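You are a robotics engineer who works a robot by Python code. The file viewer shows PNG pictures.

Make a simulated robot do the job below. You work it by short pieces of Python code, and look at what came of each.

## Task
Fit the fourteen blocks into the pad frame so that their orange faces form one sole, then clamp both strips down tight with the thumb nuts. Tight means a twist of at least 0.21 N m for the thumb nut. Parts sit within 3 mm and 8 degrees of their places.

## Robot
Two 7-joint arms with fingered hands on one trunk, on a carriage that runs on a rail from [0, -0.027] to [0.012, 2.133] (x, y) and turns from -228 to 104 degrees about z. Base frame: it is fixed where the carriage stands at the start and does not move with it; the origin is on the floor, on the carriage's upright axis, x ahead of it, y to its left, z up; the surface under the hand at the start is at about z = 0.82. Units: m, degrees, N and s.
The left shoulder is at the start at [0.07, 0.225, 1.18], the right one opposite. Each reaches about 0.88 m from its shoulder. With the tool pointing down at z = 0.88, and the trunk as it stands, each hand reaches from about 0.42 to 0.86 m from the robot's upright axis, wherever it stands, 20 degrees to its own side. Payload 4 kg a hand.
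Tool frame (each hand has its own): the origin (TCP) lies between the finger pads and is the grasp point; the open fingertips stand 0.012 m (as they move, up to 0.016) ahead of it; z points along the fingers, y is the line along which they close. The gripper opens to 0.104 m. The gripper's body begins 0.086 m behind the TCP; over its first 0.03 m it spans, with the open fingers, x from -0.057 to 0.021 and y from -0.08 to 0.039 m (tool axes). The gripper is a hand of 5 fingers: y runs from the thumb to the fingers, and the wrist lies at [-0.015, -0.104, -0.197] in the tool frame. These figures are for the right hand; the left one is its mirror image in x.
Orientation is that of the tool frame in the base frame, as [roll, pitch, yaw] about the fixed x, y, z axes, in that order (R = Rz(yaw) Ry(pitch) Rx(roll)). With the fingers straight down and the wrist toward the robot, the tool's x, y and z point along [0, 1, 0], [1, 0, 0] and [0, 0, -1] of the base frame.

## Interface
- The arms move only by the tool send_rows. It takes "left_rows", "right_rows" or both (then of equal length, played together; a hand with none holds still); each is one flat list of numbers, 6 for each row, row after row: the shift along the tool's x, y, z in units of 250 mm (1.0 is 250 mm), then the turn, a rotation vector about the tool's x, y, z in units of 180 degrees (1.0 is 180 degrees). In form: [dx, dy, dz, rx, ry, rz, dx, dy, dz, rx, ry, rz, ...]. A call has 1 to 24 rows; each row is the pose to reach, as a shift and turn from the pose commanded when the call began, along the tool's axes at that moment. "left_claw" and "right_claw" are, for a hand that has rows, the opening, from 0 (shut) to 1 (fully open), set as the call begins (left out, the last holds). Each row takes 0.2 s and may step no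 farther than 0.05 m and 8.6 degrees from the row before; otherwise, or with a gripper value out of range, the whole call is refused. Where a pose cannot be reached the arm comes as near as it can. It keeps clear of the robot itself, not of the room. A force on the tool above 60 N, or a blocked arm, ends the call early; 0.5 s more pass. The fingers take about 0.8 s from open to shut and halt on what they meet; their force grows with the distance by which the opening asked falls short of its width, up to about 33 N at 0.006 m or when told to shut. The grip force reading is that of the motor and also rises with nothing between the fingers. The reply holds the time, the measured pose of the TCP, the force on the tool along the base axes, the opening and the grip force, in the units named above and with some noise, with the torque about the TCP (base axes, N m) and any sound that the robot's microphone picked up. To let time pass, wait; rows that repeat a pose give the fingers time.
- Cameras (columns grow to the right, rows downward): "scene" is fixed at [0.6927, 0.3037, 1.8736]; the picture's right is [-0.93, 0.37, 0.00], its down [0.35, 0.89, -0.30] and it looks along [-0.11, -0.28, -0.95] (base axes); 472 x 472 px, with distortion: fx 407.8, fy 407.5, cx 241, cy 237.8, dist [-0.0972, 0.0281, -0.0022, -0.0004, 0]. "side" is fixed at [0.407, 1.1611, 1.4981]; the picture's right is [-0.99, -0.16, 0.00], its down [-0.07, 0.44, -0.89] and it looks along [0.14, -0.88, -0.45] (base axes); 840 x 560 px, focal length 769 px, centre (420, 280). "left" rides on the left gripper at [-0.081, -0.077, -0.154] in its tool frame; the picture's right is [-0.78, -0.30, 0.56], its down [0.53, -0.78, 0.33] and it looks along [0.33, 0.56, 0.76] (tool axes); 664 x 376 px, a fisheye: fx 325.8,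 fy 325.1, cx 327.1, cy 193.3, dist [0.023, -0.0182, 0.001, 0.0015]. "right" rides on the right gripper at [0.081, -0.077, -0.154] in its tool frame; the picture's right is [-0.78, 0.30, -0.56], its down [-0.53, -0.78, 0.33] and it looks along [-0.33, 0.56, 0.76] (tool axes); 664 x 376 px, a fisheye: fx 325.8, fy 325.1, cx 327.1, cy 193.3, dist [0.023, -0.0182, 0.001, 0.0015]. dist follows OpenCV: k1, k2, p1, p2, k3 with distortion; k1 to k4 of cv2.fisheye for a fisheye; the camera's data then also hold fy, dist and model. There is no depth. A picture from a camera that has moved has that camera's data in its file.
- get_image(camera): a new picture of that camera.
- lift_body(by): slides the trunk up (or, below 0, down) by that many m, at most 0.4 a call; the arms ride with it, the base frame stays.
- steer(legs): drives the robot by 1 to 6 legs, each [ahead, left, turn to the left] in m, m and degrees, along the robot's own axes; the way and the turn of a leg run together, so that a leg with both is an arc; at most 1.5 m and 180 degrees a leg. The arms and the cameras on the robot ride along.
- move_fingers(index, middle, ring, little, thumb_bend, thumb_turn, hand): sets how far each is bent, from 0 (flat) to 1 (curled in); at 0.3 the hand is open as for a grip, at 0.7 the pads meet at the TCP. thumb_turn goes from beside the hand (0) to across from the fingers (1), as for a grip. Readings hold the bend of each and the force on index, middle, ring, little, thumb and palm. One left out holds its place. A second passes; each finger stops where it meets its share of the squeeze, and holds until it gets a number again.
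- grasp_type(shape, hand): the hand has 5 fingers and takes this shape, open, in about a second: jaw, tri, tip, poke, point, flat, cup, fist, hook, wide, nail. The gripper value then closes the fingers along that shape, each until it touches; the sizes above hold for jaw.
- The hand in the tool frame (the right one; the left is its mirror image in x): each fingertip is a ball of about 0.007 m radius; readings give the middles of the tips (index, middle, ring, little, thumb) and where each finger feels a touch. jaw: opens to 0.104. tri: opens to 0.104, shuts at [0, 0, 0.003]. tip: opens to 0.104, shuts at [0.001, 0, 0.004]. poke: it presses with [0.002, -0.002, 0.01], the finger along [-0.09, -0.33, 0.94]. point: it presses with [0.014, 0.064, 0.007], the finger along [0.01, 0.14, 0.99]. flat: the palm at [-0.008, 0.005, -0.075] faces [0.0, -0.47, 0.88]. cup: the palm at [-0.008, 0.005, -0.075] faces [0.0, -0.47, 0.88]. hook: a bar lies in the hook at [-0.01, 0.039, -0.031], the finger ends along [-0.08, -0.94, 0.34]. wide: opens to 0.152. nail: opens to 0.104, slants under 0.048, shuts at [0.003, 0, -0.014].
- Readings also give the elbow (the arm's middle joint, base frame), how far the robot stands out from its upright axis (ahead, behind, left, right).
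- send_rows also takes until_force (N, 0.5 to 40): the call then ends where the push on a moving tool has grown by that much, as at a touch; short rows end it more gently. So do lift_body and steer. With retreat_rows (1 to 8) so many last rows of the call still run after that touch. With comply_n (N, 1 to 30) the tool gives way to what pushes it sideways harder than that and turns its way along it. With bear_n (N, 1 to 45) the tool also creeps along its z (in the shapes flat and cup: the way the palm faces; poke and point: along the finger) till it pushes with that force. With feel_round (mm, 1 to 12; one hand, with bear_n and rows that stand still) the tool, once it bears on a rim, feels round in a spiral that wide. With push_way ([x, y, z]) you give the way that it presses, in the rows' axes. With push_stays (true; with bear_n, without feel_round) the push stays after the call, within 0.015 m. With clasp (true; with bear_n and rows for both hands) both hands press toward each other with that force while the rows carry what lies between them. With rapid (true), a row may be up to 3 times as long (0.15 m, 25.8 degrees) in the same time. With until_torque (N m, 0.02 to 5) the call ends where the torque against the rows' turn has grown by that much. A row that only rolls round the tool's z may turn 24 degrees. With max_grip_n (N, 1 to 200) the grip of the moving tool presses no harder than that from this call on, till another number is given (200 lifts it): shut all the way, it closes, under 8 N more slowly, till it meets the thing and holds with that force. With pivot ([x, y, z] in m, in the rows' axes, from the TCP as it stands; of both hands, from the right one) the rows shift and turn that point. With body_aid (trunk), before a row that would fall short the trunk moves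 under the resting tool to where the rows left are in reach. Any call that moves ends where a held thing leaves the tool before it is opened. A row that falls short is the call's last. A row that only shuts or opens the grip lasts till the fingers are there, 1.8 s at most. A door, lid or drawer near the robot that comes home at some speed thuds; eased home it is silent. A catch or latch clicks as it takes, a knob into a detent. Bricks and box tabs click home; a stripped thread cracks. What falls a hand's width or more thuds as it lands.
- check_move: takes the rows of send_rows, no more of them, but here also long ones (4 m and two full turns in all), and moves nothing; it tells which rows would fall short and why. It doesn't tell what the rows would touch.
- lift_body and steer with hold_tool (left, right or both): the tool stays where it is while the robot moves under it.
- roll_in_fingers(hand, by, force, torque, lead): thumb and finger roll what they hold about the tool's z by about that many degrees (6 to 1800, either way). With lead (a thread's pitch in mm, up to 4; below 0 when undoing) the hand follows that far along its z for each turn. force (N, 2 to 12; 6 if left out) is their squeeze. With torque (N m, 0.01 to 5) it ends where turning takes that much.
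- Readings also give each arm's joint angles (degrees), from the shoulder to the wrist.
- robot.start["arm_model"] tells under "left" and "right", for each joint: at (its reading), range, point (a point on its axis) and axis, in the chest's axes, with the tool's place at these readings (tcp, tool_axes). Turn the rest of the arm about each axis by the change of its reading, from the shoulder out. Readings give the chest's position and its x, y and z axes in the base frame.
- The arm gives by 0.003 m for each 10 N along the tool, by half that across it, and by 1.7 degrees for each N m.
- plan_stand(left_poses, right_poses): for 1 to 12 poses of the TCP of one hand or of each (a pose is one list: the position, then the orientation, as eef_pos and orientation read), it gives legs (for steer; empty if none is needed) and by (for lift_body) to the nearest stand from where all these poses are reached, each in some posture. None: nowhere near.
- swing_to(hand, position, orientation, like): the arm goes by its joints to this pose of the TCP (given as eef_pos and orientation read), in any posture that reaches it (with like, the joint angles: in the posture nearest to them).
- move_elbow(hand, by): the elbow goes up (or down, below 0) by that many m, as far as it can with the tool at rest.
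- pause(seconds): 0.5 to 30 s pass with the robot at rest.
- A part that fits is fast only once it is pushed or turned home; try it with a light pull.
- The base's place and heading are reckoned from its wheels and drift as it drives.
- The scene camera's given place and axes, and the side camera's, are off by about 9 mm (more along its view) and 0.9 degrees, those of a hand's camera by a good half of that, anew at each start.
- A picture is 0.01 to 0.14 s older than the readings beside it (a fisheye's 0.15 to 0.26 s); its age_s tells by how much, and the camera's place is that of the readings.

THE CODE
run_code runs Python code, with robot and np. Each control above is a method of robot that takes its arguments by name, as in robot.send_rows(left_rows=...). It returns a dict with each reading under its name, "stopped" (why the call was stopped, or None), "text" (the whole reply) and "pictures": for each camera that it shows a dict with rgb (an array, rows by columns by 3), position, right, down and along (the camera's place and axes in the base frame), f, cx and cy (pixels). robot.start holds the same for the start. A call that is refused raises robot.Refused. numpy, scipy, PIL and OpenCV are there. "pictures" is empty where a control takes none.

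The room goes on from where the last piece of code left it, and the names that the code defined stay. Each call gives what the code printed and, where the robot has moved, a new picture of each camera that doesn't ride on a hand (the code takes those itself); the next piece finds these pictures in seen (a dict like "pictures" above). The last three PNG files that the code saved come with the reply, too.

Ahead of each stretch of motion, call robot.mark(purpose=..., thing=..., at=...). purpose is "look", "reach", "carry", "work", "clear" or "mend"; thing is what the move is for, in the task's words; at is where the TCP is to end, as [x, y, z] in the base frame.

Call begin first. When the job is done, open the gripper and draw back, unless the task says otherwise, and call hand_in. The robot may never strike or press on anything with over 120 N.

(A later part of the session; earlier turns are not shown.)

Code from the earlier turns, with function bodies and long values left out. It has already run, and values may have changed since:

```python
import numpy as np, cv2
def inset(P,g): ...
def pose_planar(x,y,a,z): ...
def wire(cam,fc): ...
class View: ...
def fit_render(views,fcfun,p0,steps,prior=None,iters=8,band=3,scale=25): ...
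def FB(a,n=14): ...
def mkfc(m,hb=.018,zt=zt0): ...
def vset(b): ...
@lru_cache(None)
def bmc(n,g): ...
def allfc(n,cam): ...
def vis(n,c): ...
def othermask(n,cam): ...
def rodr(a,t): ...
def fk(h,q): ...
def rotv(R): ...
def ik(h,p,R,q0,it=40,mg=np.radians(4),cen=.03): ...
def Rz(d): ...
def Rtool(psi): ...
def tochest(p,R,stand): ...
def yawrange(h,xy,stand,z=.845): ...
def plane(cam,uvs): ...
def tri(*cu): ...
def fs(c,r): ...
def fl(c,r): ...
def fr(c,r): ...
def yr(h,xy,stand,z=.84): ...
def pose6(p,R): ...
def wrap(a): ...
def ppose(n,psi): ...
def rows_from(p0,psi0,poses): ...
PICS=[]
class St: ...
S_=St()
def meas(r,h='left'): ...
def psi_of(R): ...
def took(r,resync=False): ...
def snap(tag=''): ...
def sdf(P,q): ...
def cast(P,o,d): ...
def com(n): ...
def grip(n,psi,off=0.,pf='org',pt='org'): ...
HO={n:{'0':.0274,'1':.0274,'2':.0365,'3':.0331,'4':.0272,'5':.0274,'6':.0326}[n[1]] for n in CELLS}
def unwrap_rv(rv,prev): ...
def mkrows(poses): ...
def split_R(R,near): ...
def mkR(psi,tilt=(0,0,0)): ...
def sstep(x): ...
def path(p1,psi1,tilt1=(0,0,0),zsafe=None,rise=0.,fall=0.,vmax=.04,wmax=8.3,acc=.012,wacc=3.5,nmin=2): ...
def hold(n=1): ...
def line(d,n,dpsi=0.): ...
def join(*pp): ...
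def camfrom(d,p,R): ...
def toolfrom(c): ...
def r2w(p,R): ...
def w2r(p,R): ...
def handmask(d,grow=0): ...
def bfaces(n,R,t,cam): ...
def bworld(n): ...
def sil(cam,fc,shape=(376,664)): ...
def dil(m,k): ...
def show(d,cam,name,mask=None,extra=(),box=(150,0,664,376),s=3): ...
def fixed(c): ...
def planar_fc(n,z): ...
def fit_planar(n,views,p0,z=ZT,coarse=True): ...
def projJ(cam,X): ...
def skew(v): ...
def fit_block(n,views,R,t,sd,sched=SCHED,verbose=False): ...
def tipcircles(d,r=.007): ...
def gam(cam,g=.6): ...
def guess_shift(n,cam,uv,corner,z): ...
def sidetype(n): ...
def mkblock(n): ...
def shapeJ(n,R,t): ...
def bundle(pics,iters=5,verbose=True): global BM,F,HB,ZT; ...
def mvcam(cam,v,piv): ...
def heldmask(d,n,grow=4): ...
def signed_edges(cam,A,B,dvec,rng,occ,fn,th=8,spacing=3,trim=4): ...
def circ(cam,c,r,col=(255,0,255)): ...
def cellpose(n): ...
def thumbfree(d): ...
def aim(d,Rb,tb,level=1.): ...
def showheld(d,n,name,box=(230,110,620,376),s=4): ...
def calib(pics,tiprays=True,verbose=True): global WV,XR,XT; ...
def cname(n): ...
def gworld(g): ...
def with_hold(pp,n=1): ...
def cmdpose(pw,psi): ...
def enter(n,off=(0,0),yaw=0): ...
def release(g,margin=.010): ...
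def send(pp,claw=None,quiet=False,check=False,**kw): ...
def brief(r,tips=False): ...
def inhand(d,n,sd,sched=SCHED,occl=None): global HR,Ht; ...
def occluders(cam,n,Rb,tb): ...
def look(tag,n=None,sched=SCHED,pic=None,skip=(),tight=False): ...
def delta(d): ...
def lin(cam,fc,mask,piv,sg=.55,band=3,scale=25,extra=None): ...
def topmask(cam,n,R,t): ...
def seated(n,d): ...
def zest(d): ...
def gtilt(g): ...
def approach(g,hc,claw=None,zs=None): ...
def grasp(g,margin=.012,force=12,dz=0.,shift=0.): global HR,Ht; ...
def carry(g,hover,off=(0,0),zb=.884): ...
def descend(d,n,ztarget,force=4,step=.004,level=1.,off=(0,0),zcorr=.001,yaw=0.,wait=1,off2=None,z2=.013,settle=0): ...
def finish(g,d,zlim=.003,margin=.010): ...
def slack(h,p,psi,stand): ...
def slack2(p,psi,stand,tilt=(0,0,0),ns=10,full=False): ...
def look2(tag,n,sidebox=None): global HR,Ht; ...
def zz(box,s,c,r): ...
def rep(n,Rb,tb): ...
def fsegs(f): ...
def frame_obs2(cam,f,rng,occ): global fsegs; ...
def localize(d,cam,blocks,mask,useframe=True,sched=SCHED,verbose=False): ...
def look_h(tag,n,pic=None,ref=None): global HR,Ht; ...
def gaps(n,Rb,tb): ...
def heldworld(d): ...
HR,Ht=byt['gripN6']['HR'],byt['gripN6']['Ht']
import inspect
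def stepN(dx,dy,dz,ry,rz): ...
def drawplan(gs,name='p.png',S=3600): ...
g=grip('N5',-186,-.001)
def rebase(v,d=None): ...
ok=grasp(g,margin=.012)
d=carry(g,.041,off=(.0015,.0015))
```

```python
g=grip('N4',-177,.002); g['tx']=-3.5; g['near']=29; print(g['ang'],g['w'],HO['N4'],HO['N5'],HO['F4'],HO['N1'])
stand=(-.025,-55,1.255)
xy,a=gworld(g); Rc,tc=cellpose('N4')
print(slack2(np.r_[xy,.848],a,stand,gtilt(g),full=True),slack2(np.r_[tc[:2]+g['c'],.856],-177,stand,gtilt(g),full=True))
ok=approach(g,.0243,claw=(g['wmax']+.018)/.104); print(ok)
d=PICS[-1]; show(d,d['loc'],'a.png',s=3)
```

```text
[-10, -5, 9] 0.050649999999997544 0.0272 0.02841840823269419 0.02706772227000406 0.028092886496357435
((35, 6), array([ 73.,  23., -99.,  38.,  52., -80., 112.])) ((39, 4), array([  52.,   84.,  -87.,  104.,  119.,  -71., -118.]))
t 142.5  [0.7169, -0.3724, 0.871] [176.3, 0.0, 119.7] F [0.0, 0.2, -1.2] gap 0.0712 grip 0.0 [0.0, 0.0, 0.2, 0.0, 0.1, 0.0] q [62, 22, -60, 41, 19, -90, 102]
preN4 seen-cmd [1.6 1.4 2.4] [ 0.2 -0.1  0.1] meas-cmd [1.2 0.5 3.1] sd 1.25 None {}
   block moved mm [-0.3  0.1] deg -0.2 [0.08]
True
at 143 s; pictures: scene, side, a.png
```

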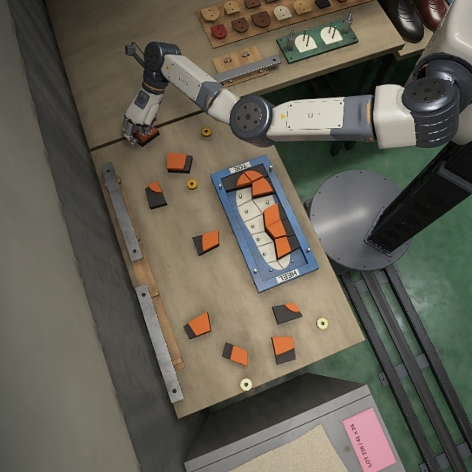

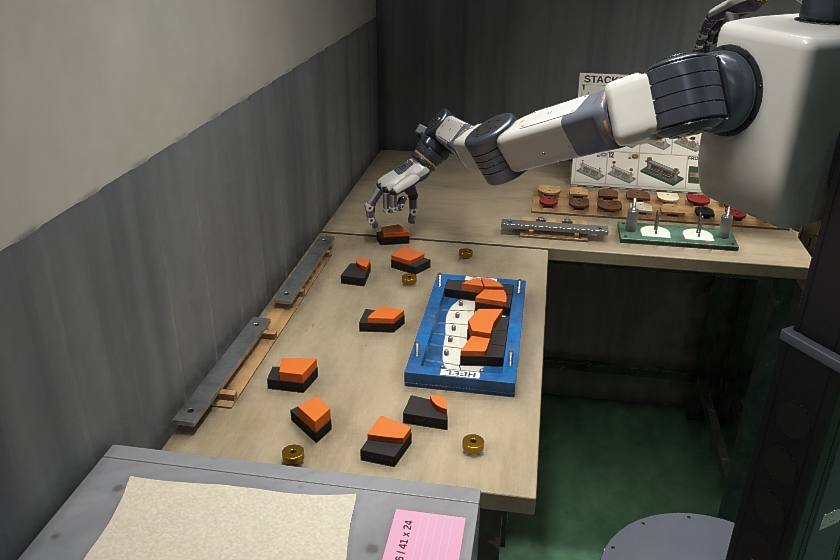

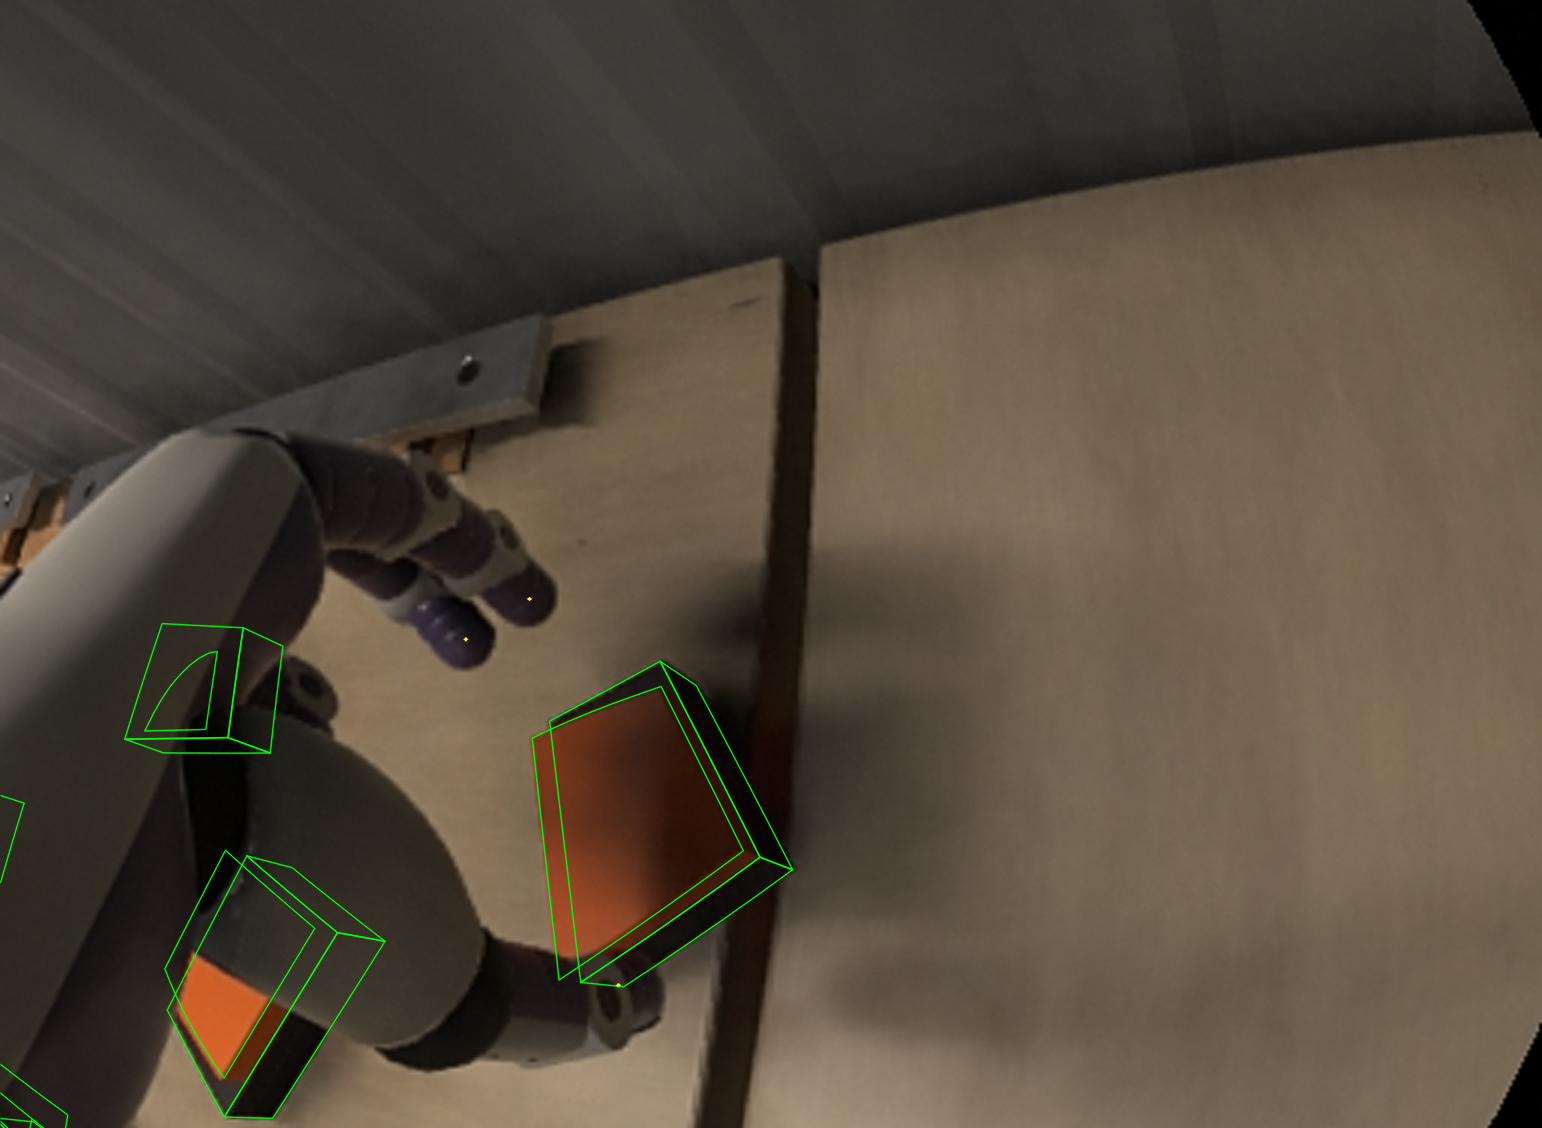

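```python
ok=grasp(g,margin=.011,dz=-.0014); print(ok)
d=PICS[-1]; showheld(d,'N4','a.png')
```

```text
t 144.4  [0.7153, -0.3722, 0.8473] [176.3, 0.1, 119.6] F [0.1, 0.0, -0.1] gap 0.0642 grip 0.1 [0.0, 0.1, 0.0, 0.0, 0.0, 0.0] q [61, 20, -60, 36, 18, -86, 102]
t 145.5  [0.7155, -0.3719, 0.8478] [176.3, 0.1, 119.7] F [0.2, 0.2, 0.7] gap 0.0486 grip 12.4 [2.3, 1.8, 0.1, 0.1, 3.6, 0.0] q [61, 20, -60, 36, 18, -86, 102]
gripN4 seen-cmd [3.7 0.7 0.8] [ 0.  -0.2  0.4] meas-cmd [1.5 2.1 2.1] sd 0.96 None {}
   gripped: shift [ 0.5 -1.   0.4] [ 0.4 -0.4  0.6] [0.07] in hand [-2.3  0.2 27. ] w 0.0506
   ball heights [24.7 24.9 21.6] touch [[-29.8, 8.1, 16.9], [-30.1, -15.4, 17.4], None, None, [29.3, -1.2, 20.5]]
True
at 146 s; pictures: scene, side, a.png
```

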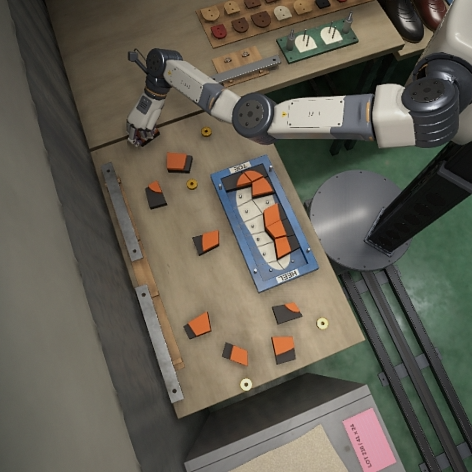

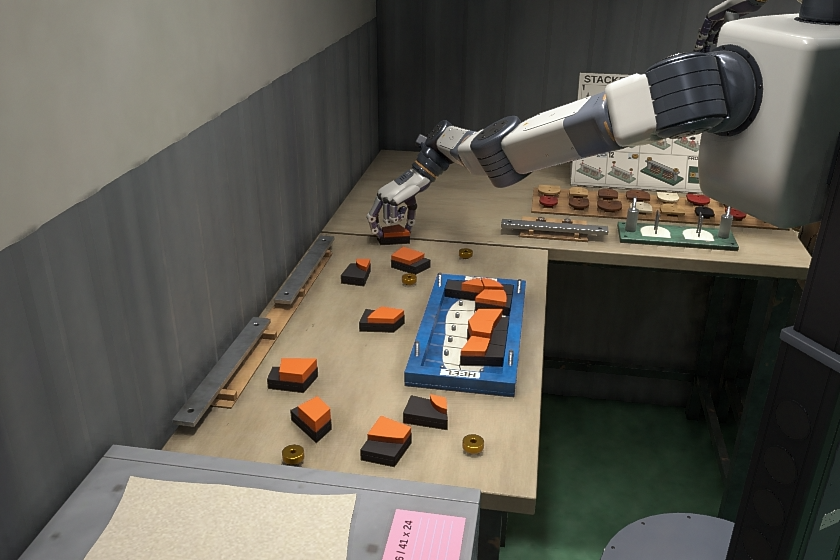

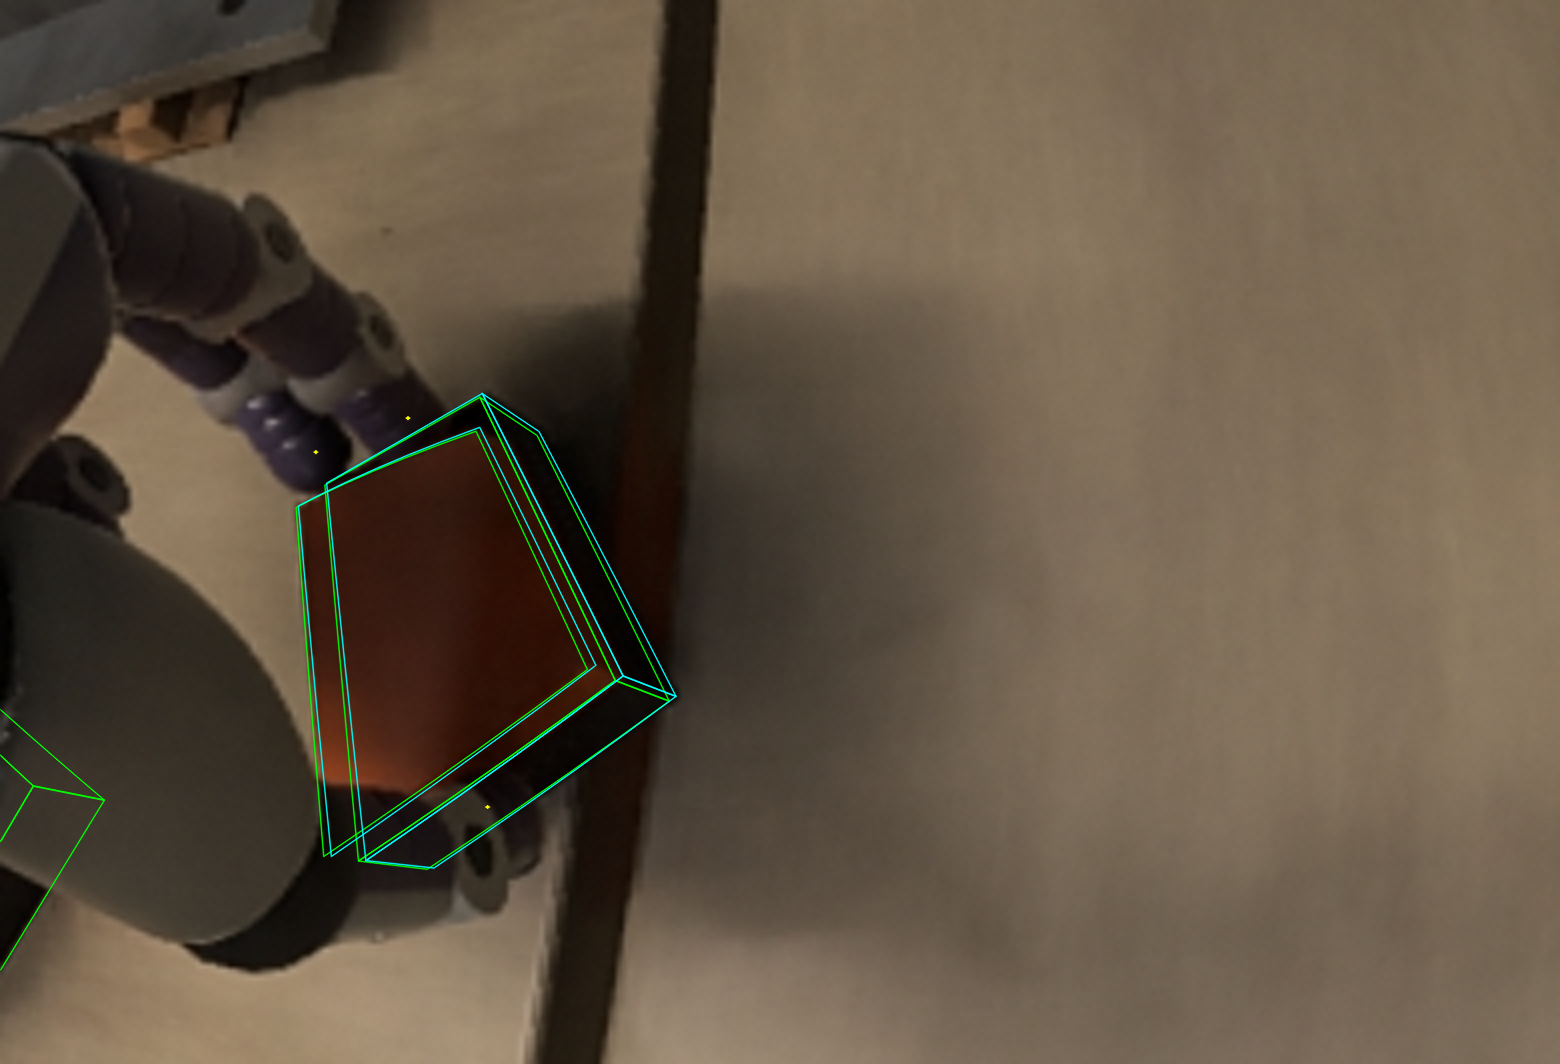

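```python
rr=robot.get_image(camera='left'); print(rr['text'][:600])
r=send(with_hold(line([0,0,.0009],1),2),claw=0,max_grip_n=12); print(r['left_fingertips'],r.get('left_touch'))
def regrip_look(g,tag):
    global HR,Ht
    n=g['n']; r=S_.r; d=look(tag,skip=[n]); pw,Rw=toolfrom(d['loc'])
    R,t,cost,sd=fit_block(n,[(d['loc'],d['mask'])],*bworld(n),[.003,.003,.0006,.02,.02,.08])
    HR,Ht=Rw.T@R,Rw.T@(t-pw); d['HR'],d['Ht']=HR,Ht
    print('   gripped: shift',((t-bworld(n)[1])*1000).round(1),np.degrees(rotv(R@bworld(n)[0].T)).round(1),cost,'in hand',(Ht*1000).round(1))
    print('   balls',[(HR.T@(np.array(r['left_fingertips'][k])-Ht)*1000).round(1).tolist() for k in (0,1,4)],'touch',[None if q is None else (HR.T@(np.array(q)-Ht)*1000).round(1).tolist() for q in r.get('left_touch',[])])
    return d
d=regrip_look(g,'grip2N4'); showheld(d,'N4','a.png'); print(g['balls']*1000)
```

```text
taken
t 146.3  [0.7152, -0.372, 0.8478] [176.3, 0.0, 119.6] F [-0.6, 0.1, 0.1] gap 0.0472 grip 11.9 [6.1, 5.6, 0.1, 0.1, 11.2, 0.0] q [61, 20, -60, 36, 18, -86, 102]
[[-0.0091, 0.0293, 0.0039], [0.0088, 0.0335, 0.0039], [0.0246, -0.0072, -0.0629], [0.0363, -0.0073, -0.068], [-0.0007, -0.032, 0.0024]] [[-0.013, 0.0302, 0.0112], [0.0121, 0.032, 0.0112], None, None, [0.0012, -0.0269, 0.0031]]
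grip2N4 seen-cmd [ 3.2  0.7 -0.1] [ 0.1 -0.2  0.3] meas-cmd [1.2 2.  1.2] sd 0.96 None {}
   gripped: shift [-0.4 -2.2  2.3] [-0.8 -0.2 -0.4] [0.05] in hand [-3.2 -0.6 25. ]
   balls [[-28.8, 4.4, 23.0], [-31.8, -13.8, 23.5], [32.9, -0.0, 20.4]] touch [[-30.4, 8.1, 15.7], [-30.5, -17.1, 16.2], None, None, [27.9, -2.3, 20.1]]
[[-27.3679   4.3456]
 [-28.9748 -12.762 ]
 [ 36.39    -0.8247]]
at 146 s; pictures: scene, side, a.png
```

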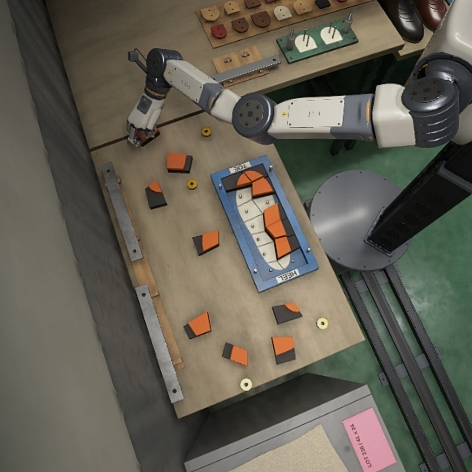

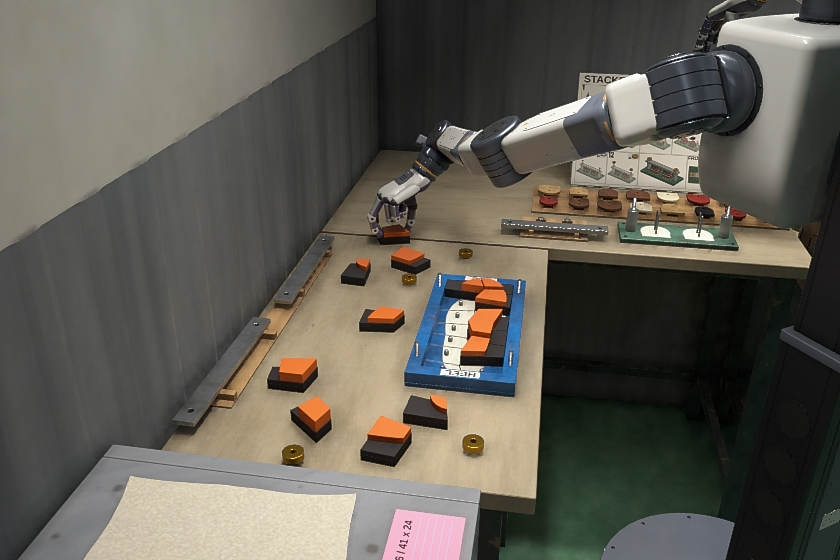

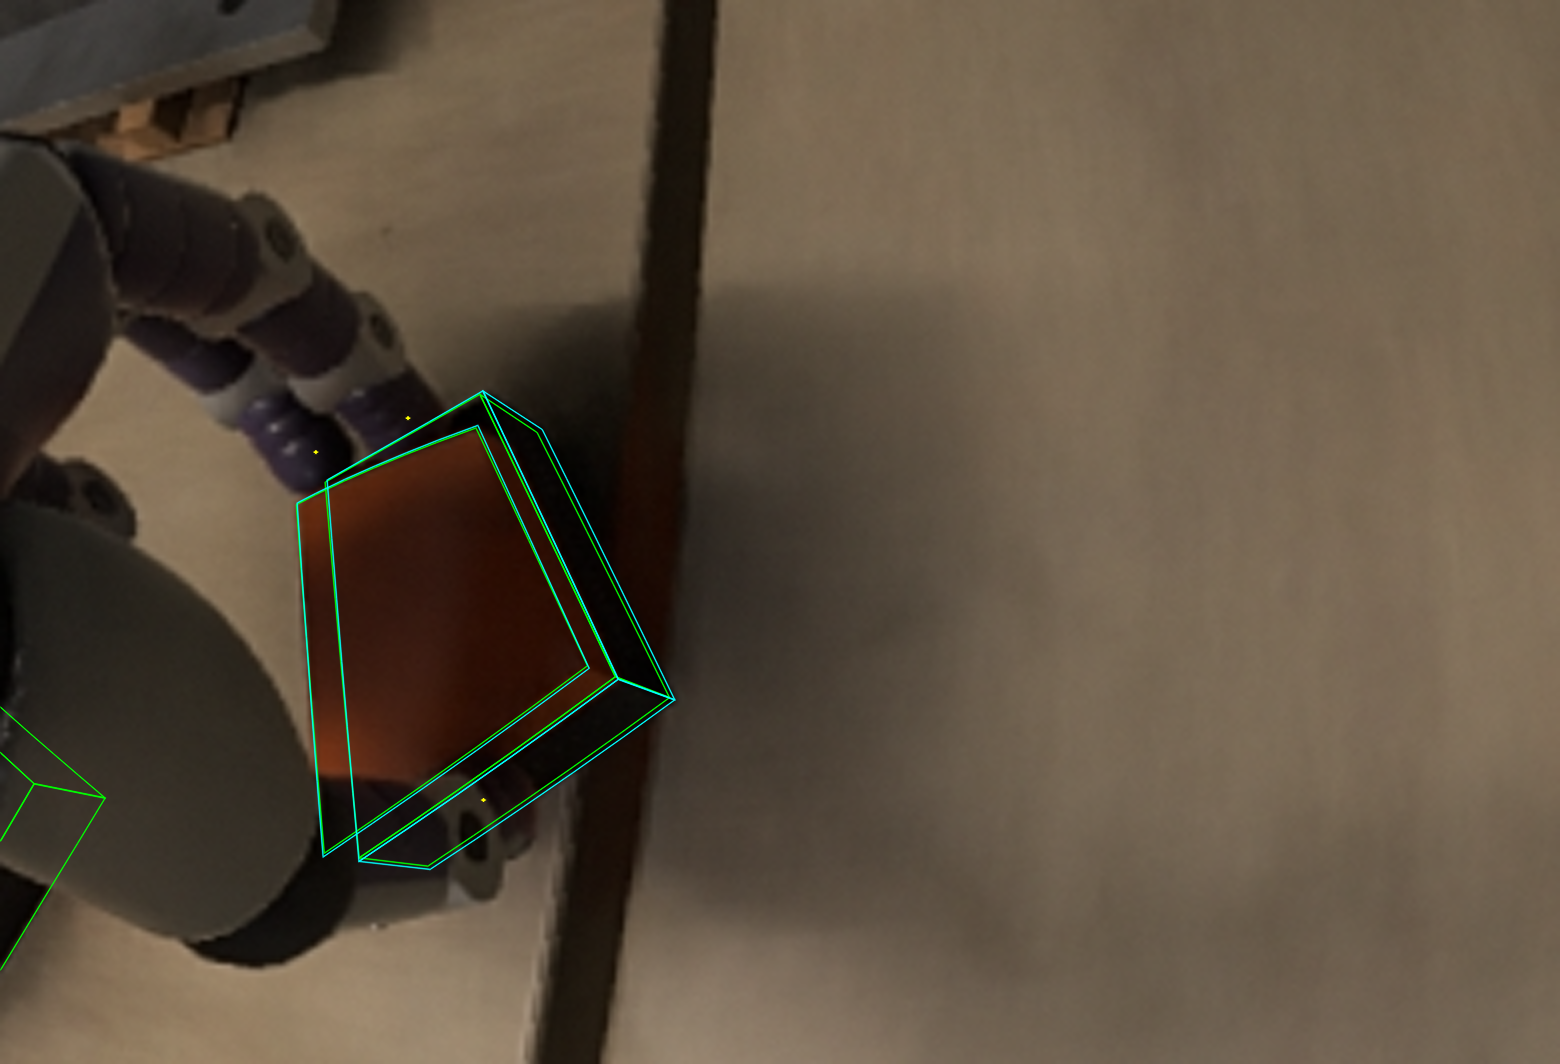

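```python
robot.mark(purpose='mend',thing=cname('N4'),at=[float(x) for x in S_.p+[0,0,.001]])
r=send(line([0,0,.0009],1),claw=.056/.104)
r=send(hold(1),claw=0,max_grip_n=12)
if sum(r['left_finger forces'][:2])<8: r=send(hold(2),claw=0,max_grip_n=12)
print(r['left_fingertips'],r.get('left_touch'))
def regrip_look(g,tag):
    global HR,Ht
    n=g['n']; r=S_.r; d=look(tag,skip=[n]); pw,Rw=toolfrom(d['loc'])
    R,t,cost,sd=fit_block(n,[(d['loc'],d['mask'])],*bworld(n),[.003,.003,.0002,.015,.015,.08])
    HR,Ht=Rw.T@R,Rw.T@(t-pw); d['HR'],d['Ht']=HR,Ht
    print('   gripped: shift',((t-bworld(n)[1])*1000).round(1),np.degrees(rotv(R@bworld(n)[0].T)).round(1),cost,'in hand',(Ht*1000).round(1))
    print('   balls',[(HR.T@(np.array(r['left_fingertips'][k])-Ht)*1000).round(1).tolist() for k in (0,1,4)],'touch',[None if q is None else (HR.T@(np.array(q)-Ht)*1000).round(1).tolist() for q in r.get('left_touch',[])])
    return d
d=regrip_look(g,'grip3N4'); showheld(d,'N4','a.png')
```

```text
t 147.7  [0.7151, -0.3723, 0.8483] [176.3, 0.1, 119.6] F [-0.1, 0.7, 1.0] gap 0.0567 grip 0.0 [0.1, 0.1, 0.1, 0.0, 0.1, 0.0] q [61, 20, -60, 36, 18, -86, 102]
t 148.6  [0.715, -0.3723, 0.8481] [176.3, 0.1, 119.6] F [-0.3, -0.6, 0.0] gap 0.046 grip 12.1 [2.6, 3.2, 0.0, 0.0, 5.9, 0.0] q [61, 20, -60, 36, 18, -86, 102]
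t 149.3  [0.7151, -0.3723, 0.8481] [176.3, 0.1, 119.6] F [0.5, -0.7, -0.7] gap 0.0439 grip 11.8 [5.8, 5.9, 0.1, 0.0, 11.2, 0.0] q [61, 20, -60, 36, 18, -86, 102]
[[-0.0095, 0.0272, 0.0042], [0.0081, 0.0297, 0.0033], [0.0241, -0.0074, -0.0628], [0.0359, -0.0067, -0.0688], [-0.0001, -0.0309, 0.0031]] [[-0.0081, 0.0224, 0.0044], [0.0086, 0.0255, 0.0037], None, None, [0.0008, -0.026, 0.0031]]
grip3N4 seen-cmd [ 3.2  1.3 -0.2] [ 0.  -0.2  0.3] meas-cmd [1.1 1.7 0.6] sd 0.96 None {}
   gripped: shift [ 0.1 -0.2  0.7] [-0.3 -0.5  0. ] [0.06] in hand [-2.2  0.4 27.4]
   balls [[-25.7, 6.0, 24.8], [-27.1, -11.7, 25.9], [32.8, -0.0, 22.4]] touch [[-20.9, 4.9, 24.3], [-22.9, -12.0, 25.3], None, None, [28.0, -1.2, 22.7]]
at 149 s; pictures: scene, side, a.png
```

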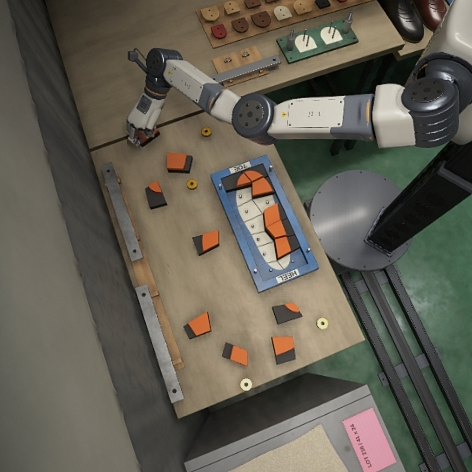

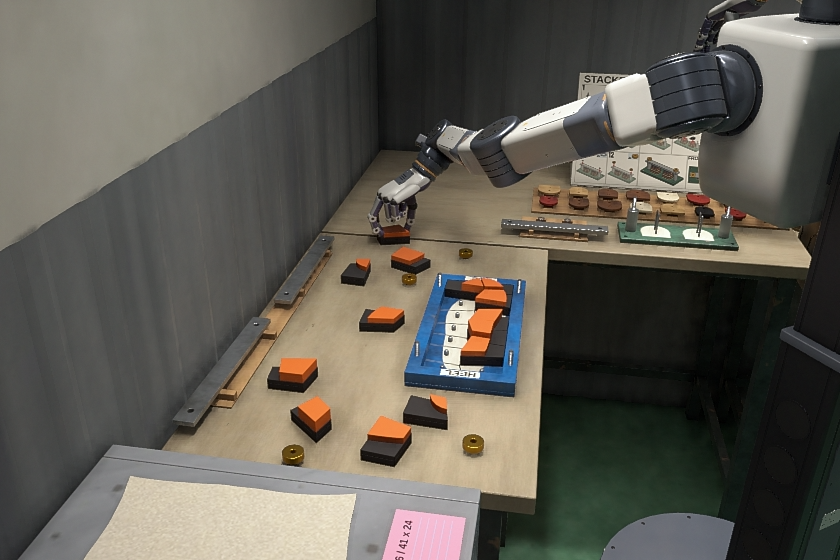

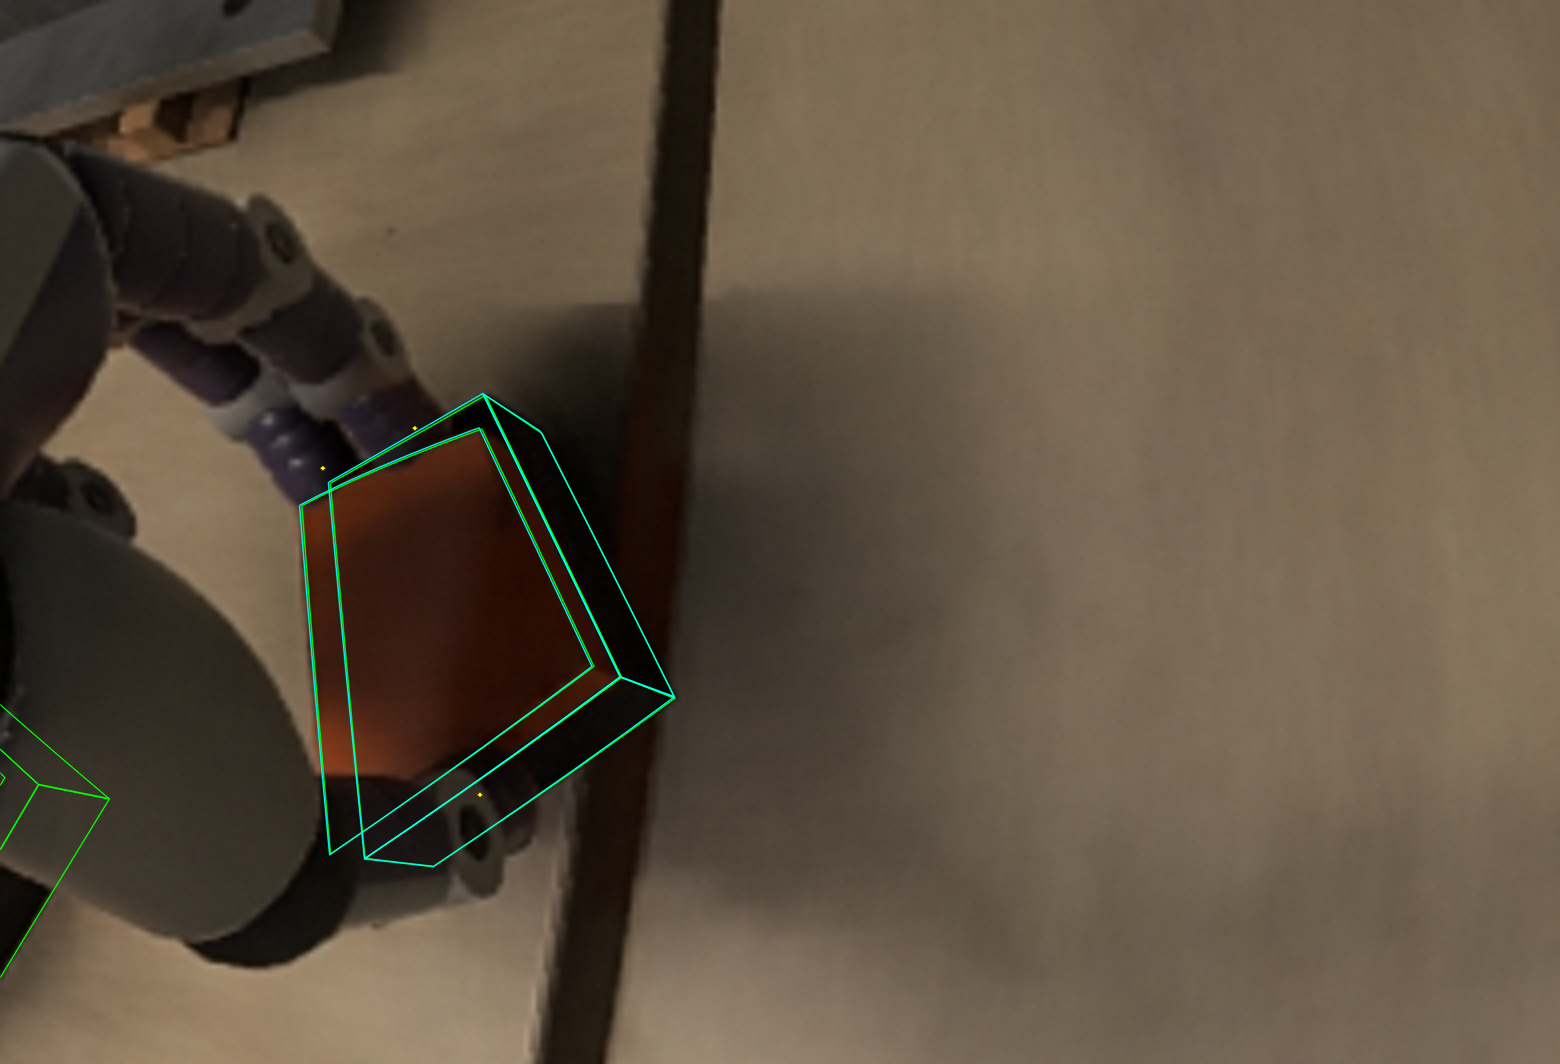

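```python
d=carry(g,.041,off=(.003,0)); print(gaps('N4',*heldworld(d))); showheld(d,'N4','a.png')
Rc,tc=cellpose('N4')
for ox in (0,.002,.004,.006):
    for oy in (0,.0005,.001): print(ox,oy,gaps('N4',Rc,tc+[ox,oy,0]))
```

```text
t 156.2  [0.4756, -0.0504, 0.896] [176.6, -0.5, -86.5] F [-0.8, 0.6, -1.1] gap 0.0428 grip 11.8 [5.3, 5.6, 0.0, 0.0, 10.9, 0.0] q [37, 87, -66, 109, 120, -74, -114]
hovN4 seen-cmd [-1.1 -1.9  2.5] [ 0.1 -0.1  0.2] meas-cmd [-0.2 -0.9  0.1] sd 0.21 (381, 0.06) {}
   block-cell mm [ 2.68 -2.44 43.6 ] deg [-0.22 -0.77 -0.56] in hand [-1.6 -0.2 27.3] turned [0.7 0.3 0.7] cost [0.18, 0.18]
{'wall': 3.5, 'N3': 4.8, 'N5': -1.1}
0 0 {'wall': 0.9, 'N3': 1.9, 'N5': 0.7}
0 0.0005 {'wall': 0.9, 'N3': 1.4, 'N5': 1.2}
0 0.001 {'wall': 0.9, 'N3': 0.9, 'N5': 1.7}
0.002 0 {'wall': 2.9, 'N3': 2.2, 'N5': 1.0}
0.002 0.0005 {'wall': 2.9, 'N3': 1.7, 'N5': 1.5}
0.002 0.001 {'wall': 2.9, 'N3': 1.2, 'N5': 1.9}
0.004 0 {'wall': 4.9, 'N3': 2.4, 'N5': 1.3}
0.004 0.0005 {'wall': 4.9, 'N3': 2.0, 'N5': 1.7}
0.004 0.001 {'wall': 4.9, 'N3': 1.5, 'N5': 2.2}
0.006 0 {'wall': 6.9, 'N3': 2.7, 'N5': 1.5}
0.006 0.0005 {'wall': 6.9, 'N3': 2.2, 'N5': 2.0}
0.006 0.001 {'wall': 6.9, 'N3': 1.7, 'N5': 2.5}
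at 156 s; pictures: scene, side, a.png
```

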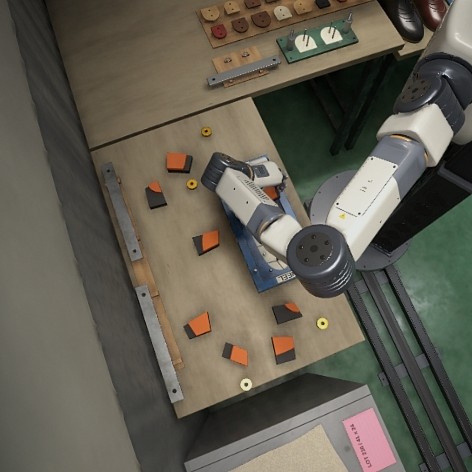

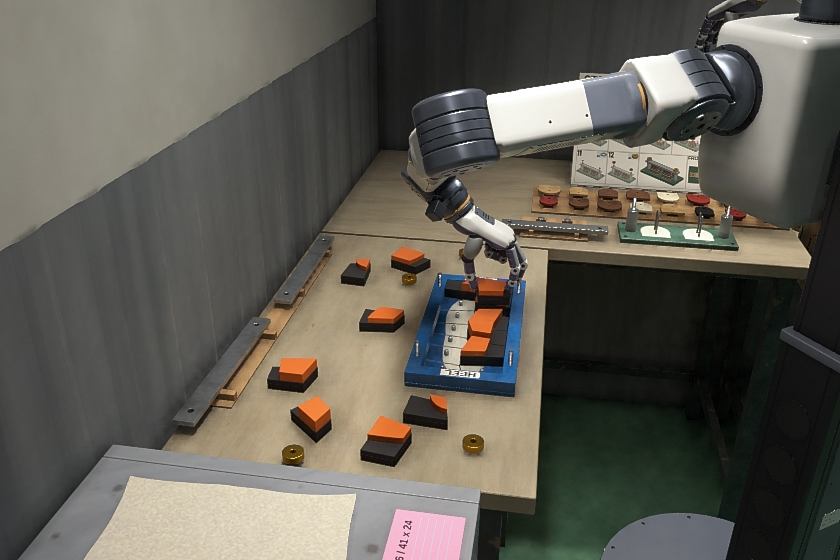

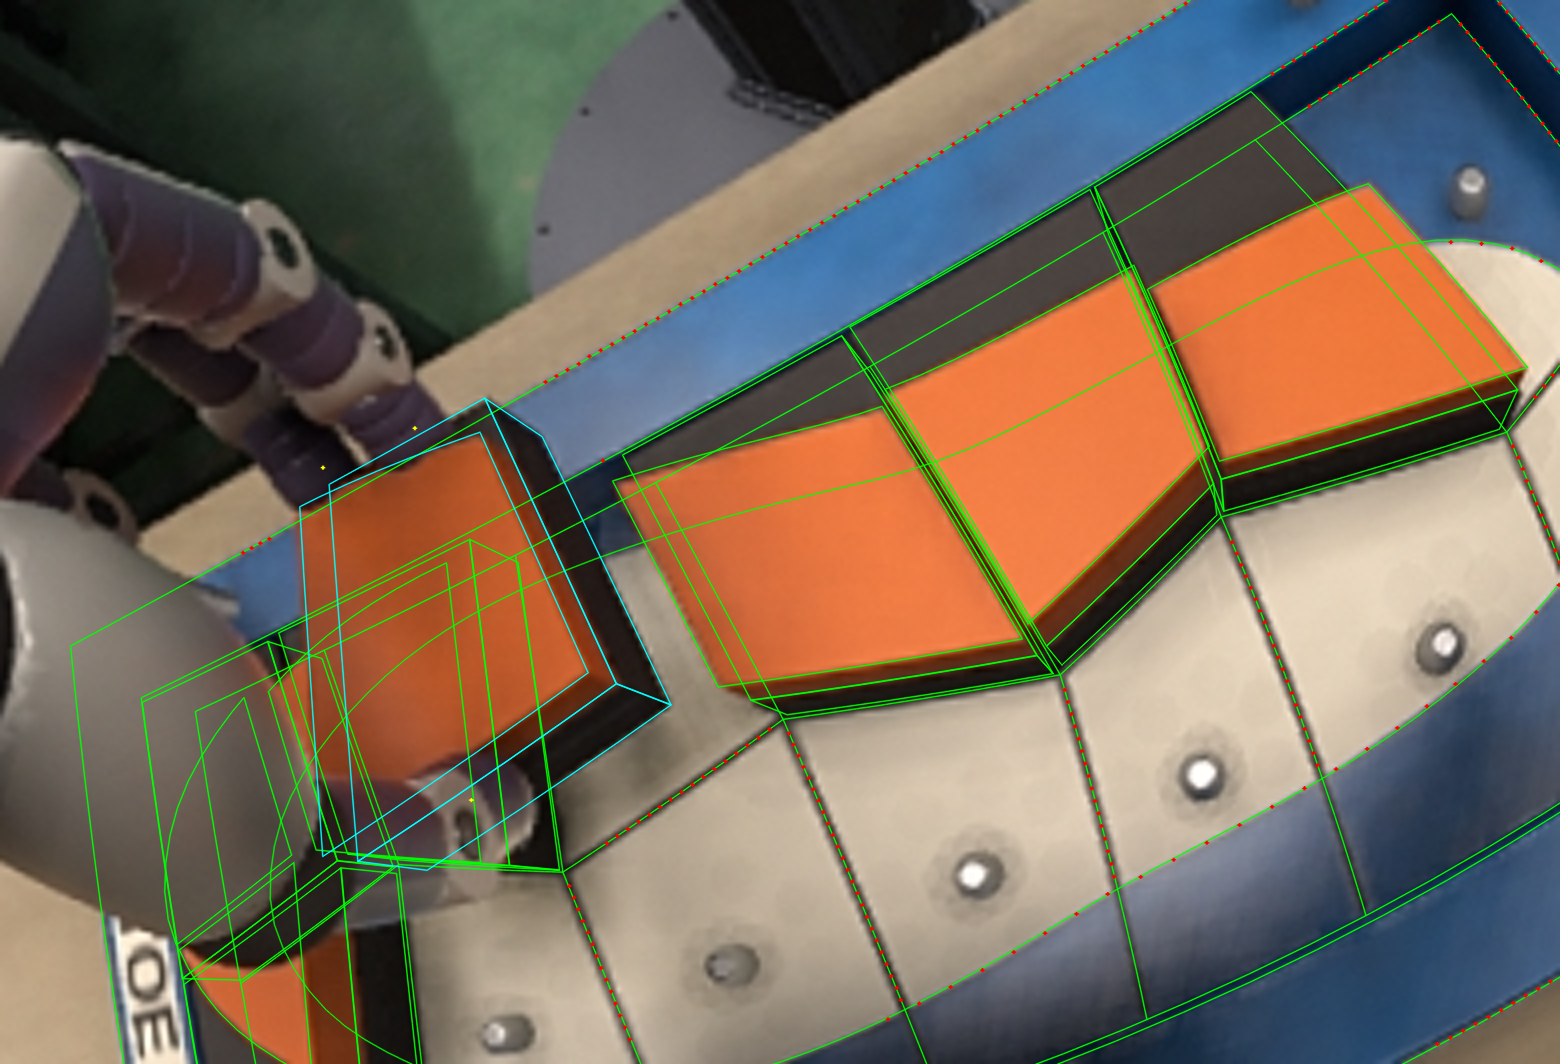

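```python
d=look_h('hov2N4','N4'); print(gaps('N4',*heldworld(d)))
def slidein(d,n,wps,force=4,level=1.,yaw=0.,zcorr=0.):
    "wps: offsets (mm) of the held block from its seat, one per row"
    Rc,tc=cellpose(n); p1,psi,tilt=aim(d,Rz(yaw)@Rc,tc-[0,0,zcorr],level); R=mkR(psi,tilt)
    poses=[(p1+np.array(w)/1000,R) for w in wps]
    return send((poses,[psi]*len(poses)),until_force=force)
r=slidein(d,'N4',[(5,.7,40),(6,.7,36.5),(6,.7,33),(6,.7,28),(6,.7,23),(5.5,.7,19),(4,.6,15.5),(2,.6,13.5),(.6,.5,12),(.5,.5,11.5)])
d=look_h('lowN4','N4'); print(gaps('N4',*heldworld(d))); showheld(d,'N4','a.png')
```

```text
hov2N4 seen-cmd [-1.1 -2.   2.5] [ 0.1 -0.1  0.2] meas-cmd [-0.2 -0.9  0.1] sd 0.21 (382, 0.06) {}
   block-cell mm [ 2.71 -2.4  43.73] deg [-0.25 -0.71 -0.51] in hand [-1.7 -0.3 27.2] turned [-0.1  0.  -0. ] cost [0.17, 0.17]
{'wall': 3.5, 'N3': 4.8, 'N5': -1.1}
t 158.5  [0.4725, -0.0451, 0.8637] [176.4, -0.3, -86.0] F [0.3, 0.2, 0.6] gap 0.0431 grip 11.8 [5.9, 5.3, 0.0, 0.1, 11.7, 0.0] q [34, 85, -68, 106, 118, -71, -116]
lowN4 seen-cmd [-1.8 -1.4 -0.5] [-0.  -0.5  0.2] meas-cmd [-1.5  1.6  0.1] sd 0.17 (428, 0.07) {}
   block-cell mm [0.2  0.93 8.51] deg [ 0.13 -1.   -0.41] in hand [-1.6 -0.5 27.2] turned [ 0.6 -0.2  0.4] cost [0.13, 0.13]
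{'wall': 1.0, 'N3': 1.2, 'N5': 1.8}
at 159 s; pictures: scene, side, a.png
```

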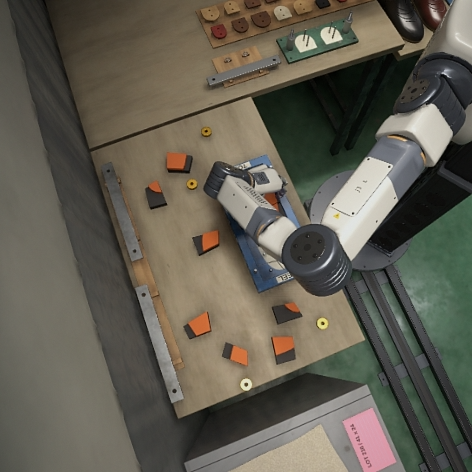

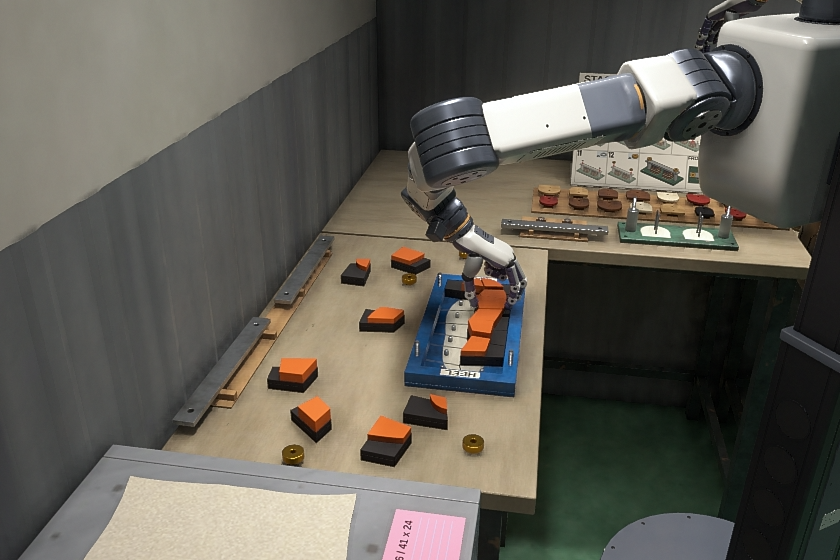

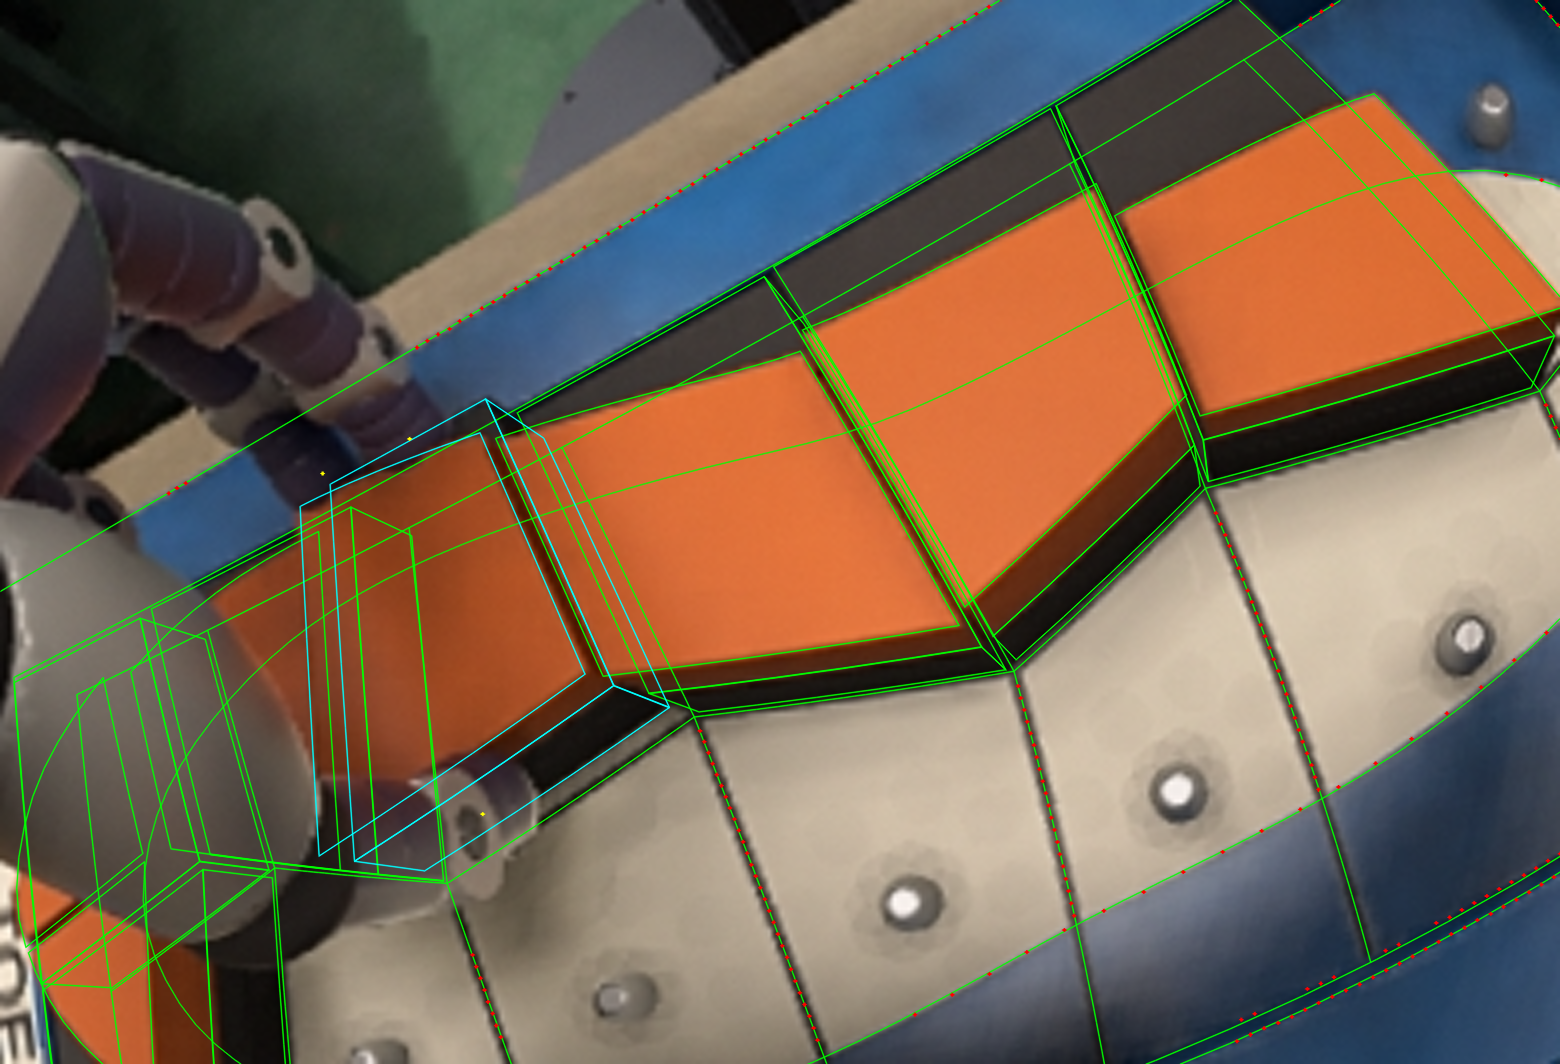

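```python
r=send(with_hold(line([0,-.0004,-.0085],3)),until_force=4)
done=finish(g,d)
```

```text
t 159.7  [0.4733, -0.0463, 0.8559] [176.4, -0.3, -86.0] F [-0.3, 1.2, 1.4] gap 0.0432 grip 12.3 [6.3, 5.4, 0.0, 0.0, 11.9, 0.1] q [34, 84, -68, 105, 118, -71, -116]
z 0.0007
t 161.2  [0.4729, -0.0476, 0.856] [176.3, -0.2, -86.0] F [0.0, 0.1, 0.6] gap 0.0656 grip 0.0 [0.0, 1.0, 0.0, 0.1, 0.1, 0.1] q [34, 84, -68, 105, 118, -71, -116]
relN4 seen-cmd [-2.  -2.  -0.6] [-0.  -0.5  0.1] meas-cmd [-1.1 -0.5  0.9] sd 0.16 (429, 0.07) {}
   seated? N4 flat: [-0.6  0.4 -0. ] 1.2 0.22  on the pin: [-0.9  0.7  9. ] 0.14
at 161 s; pictures: scene, side, a.png
```

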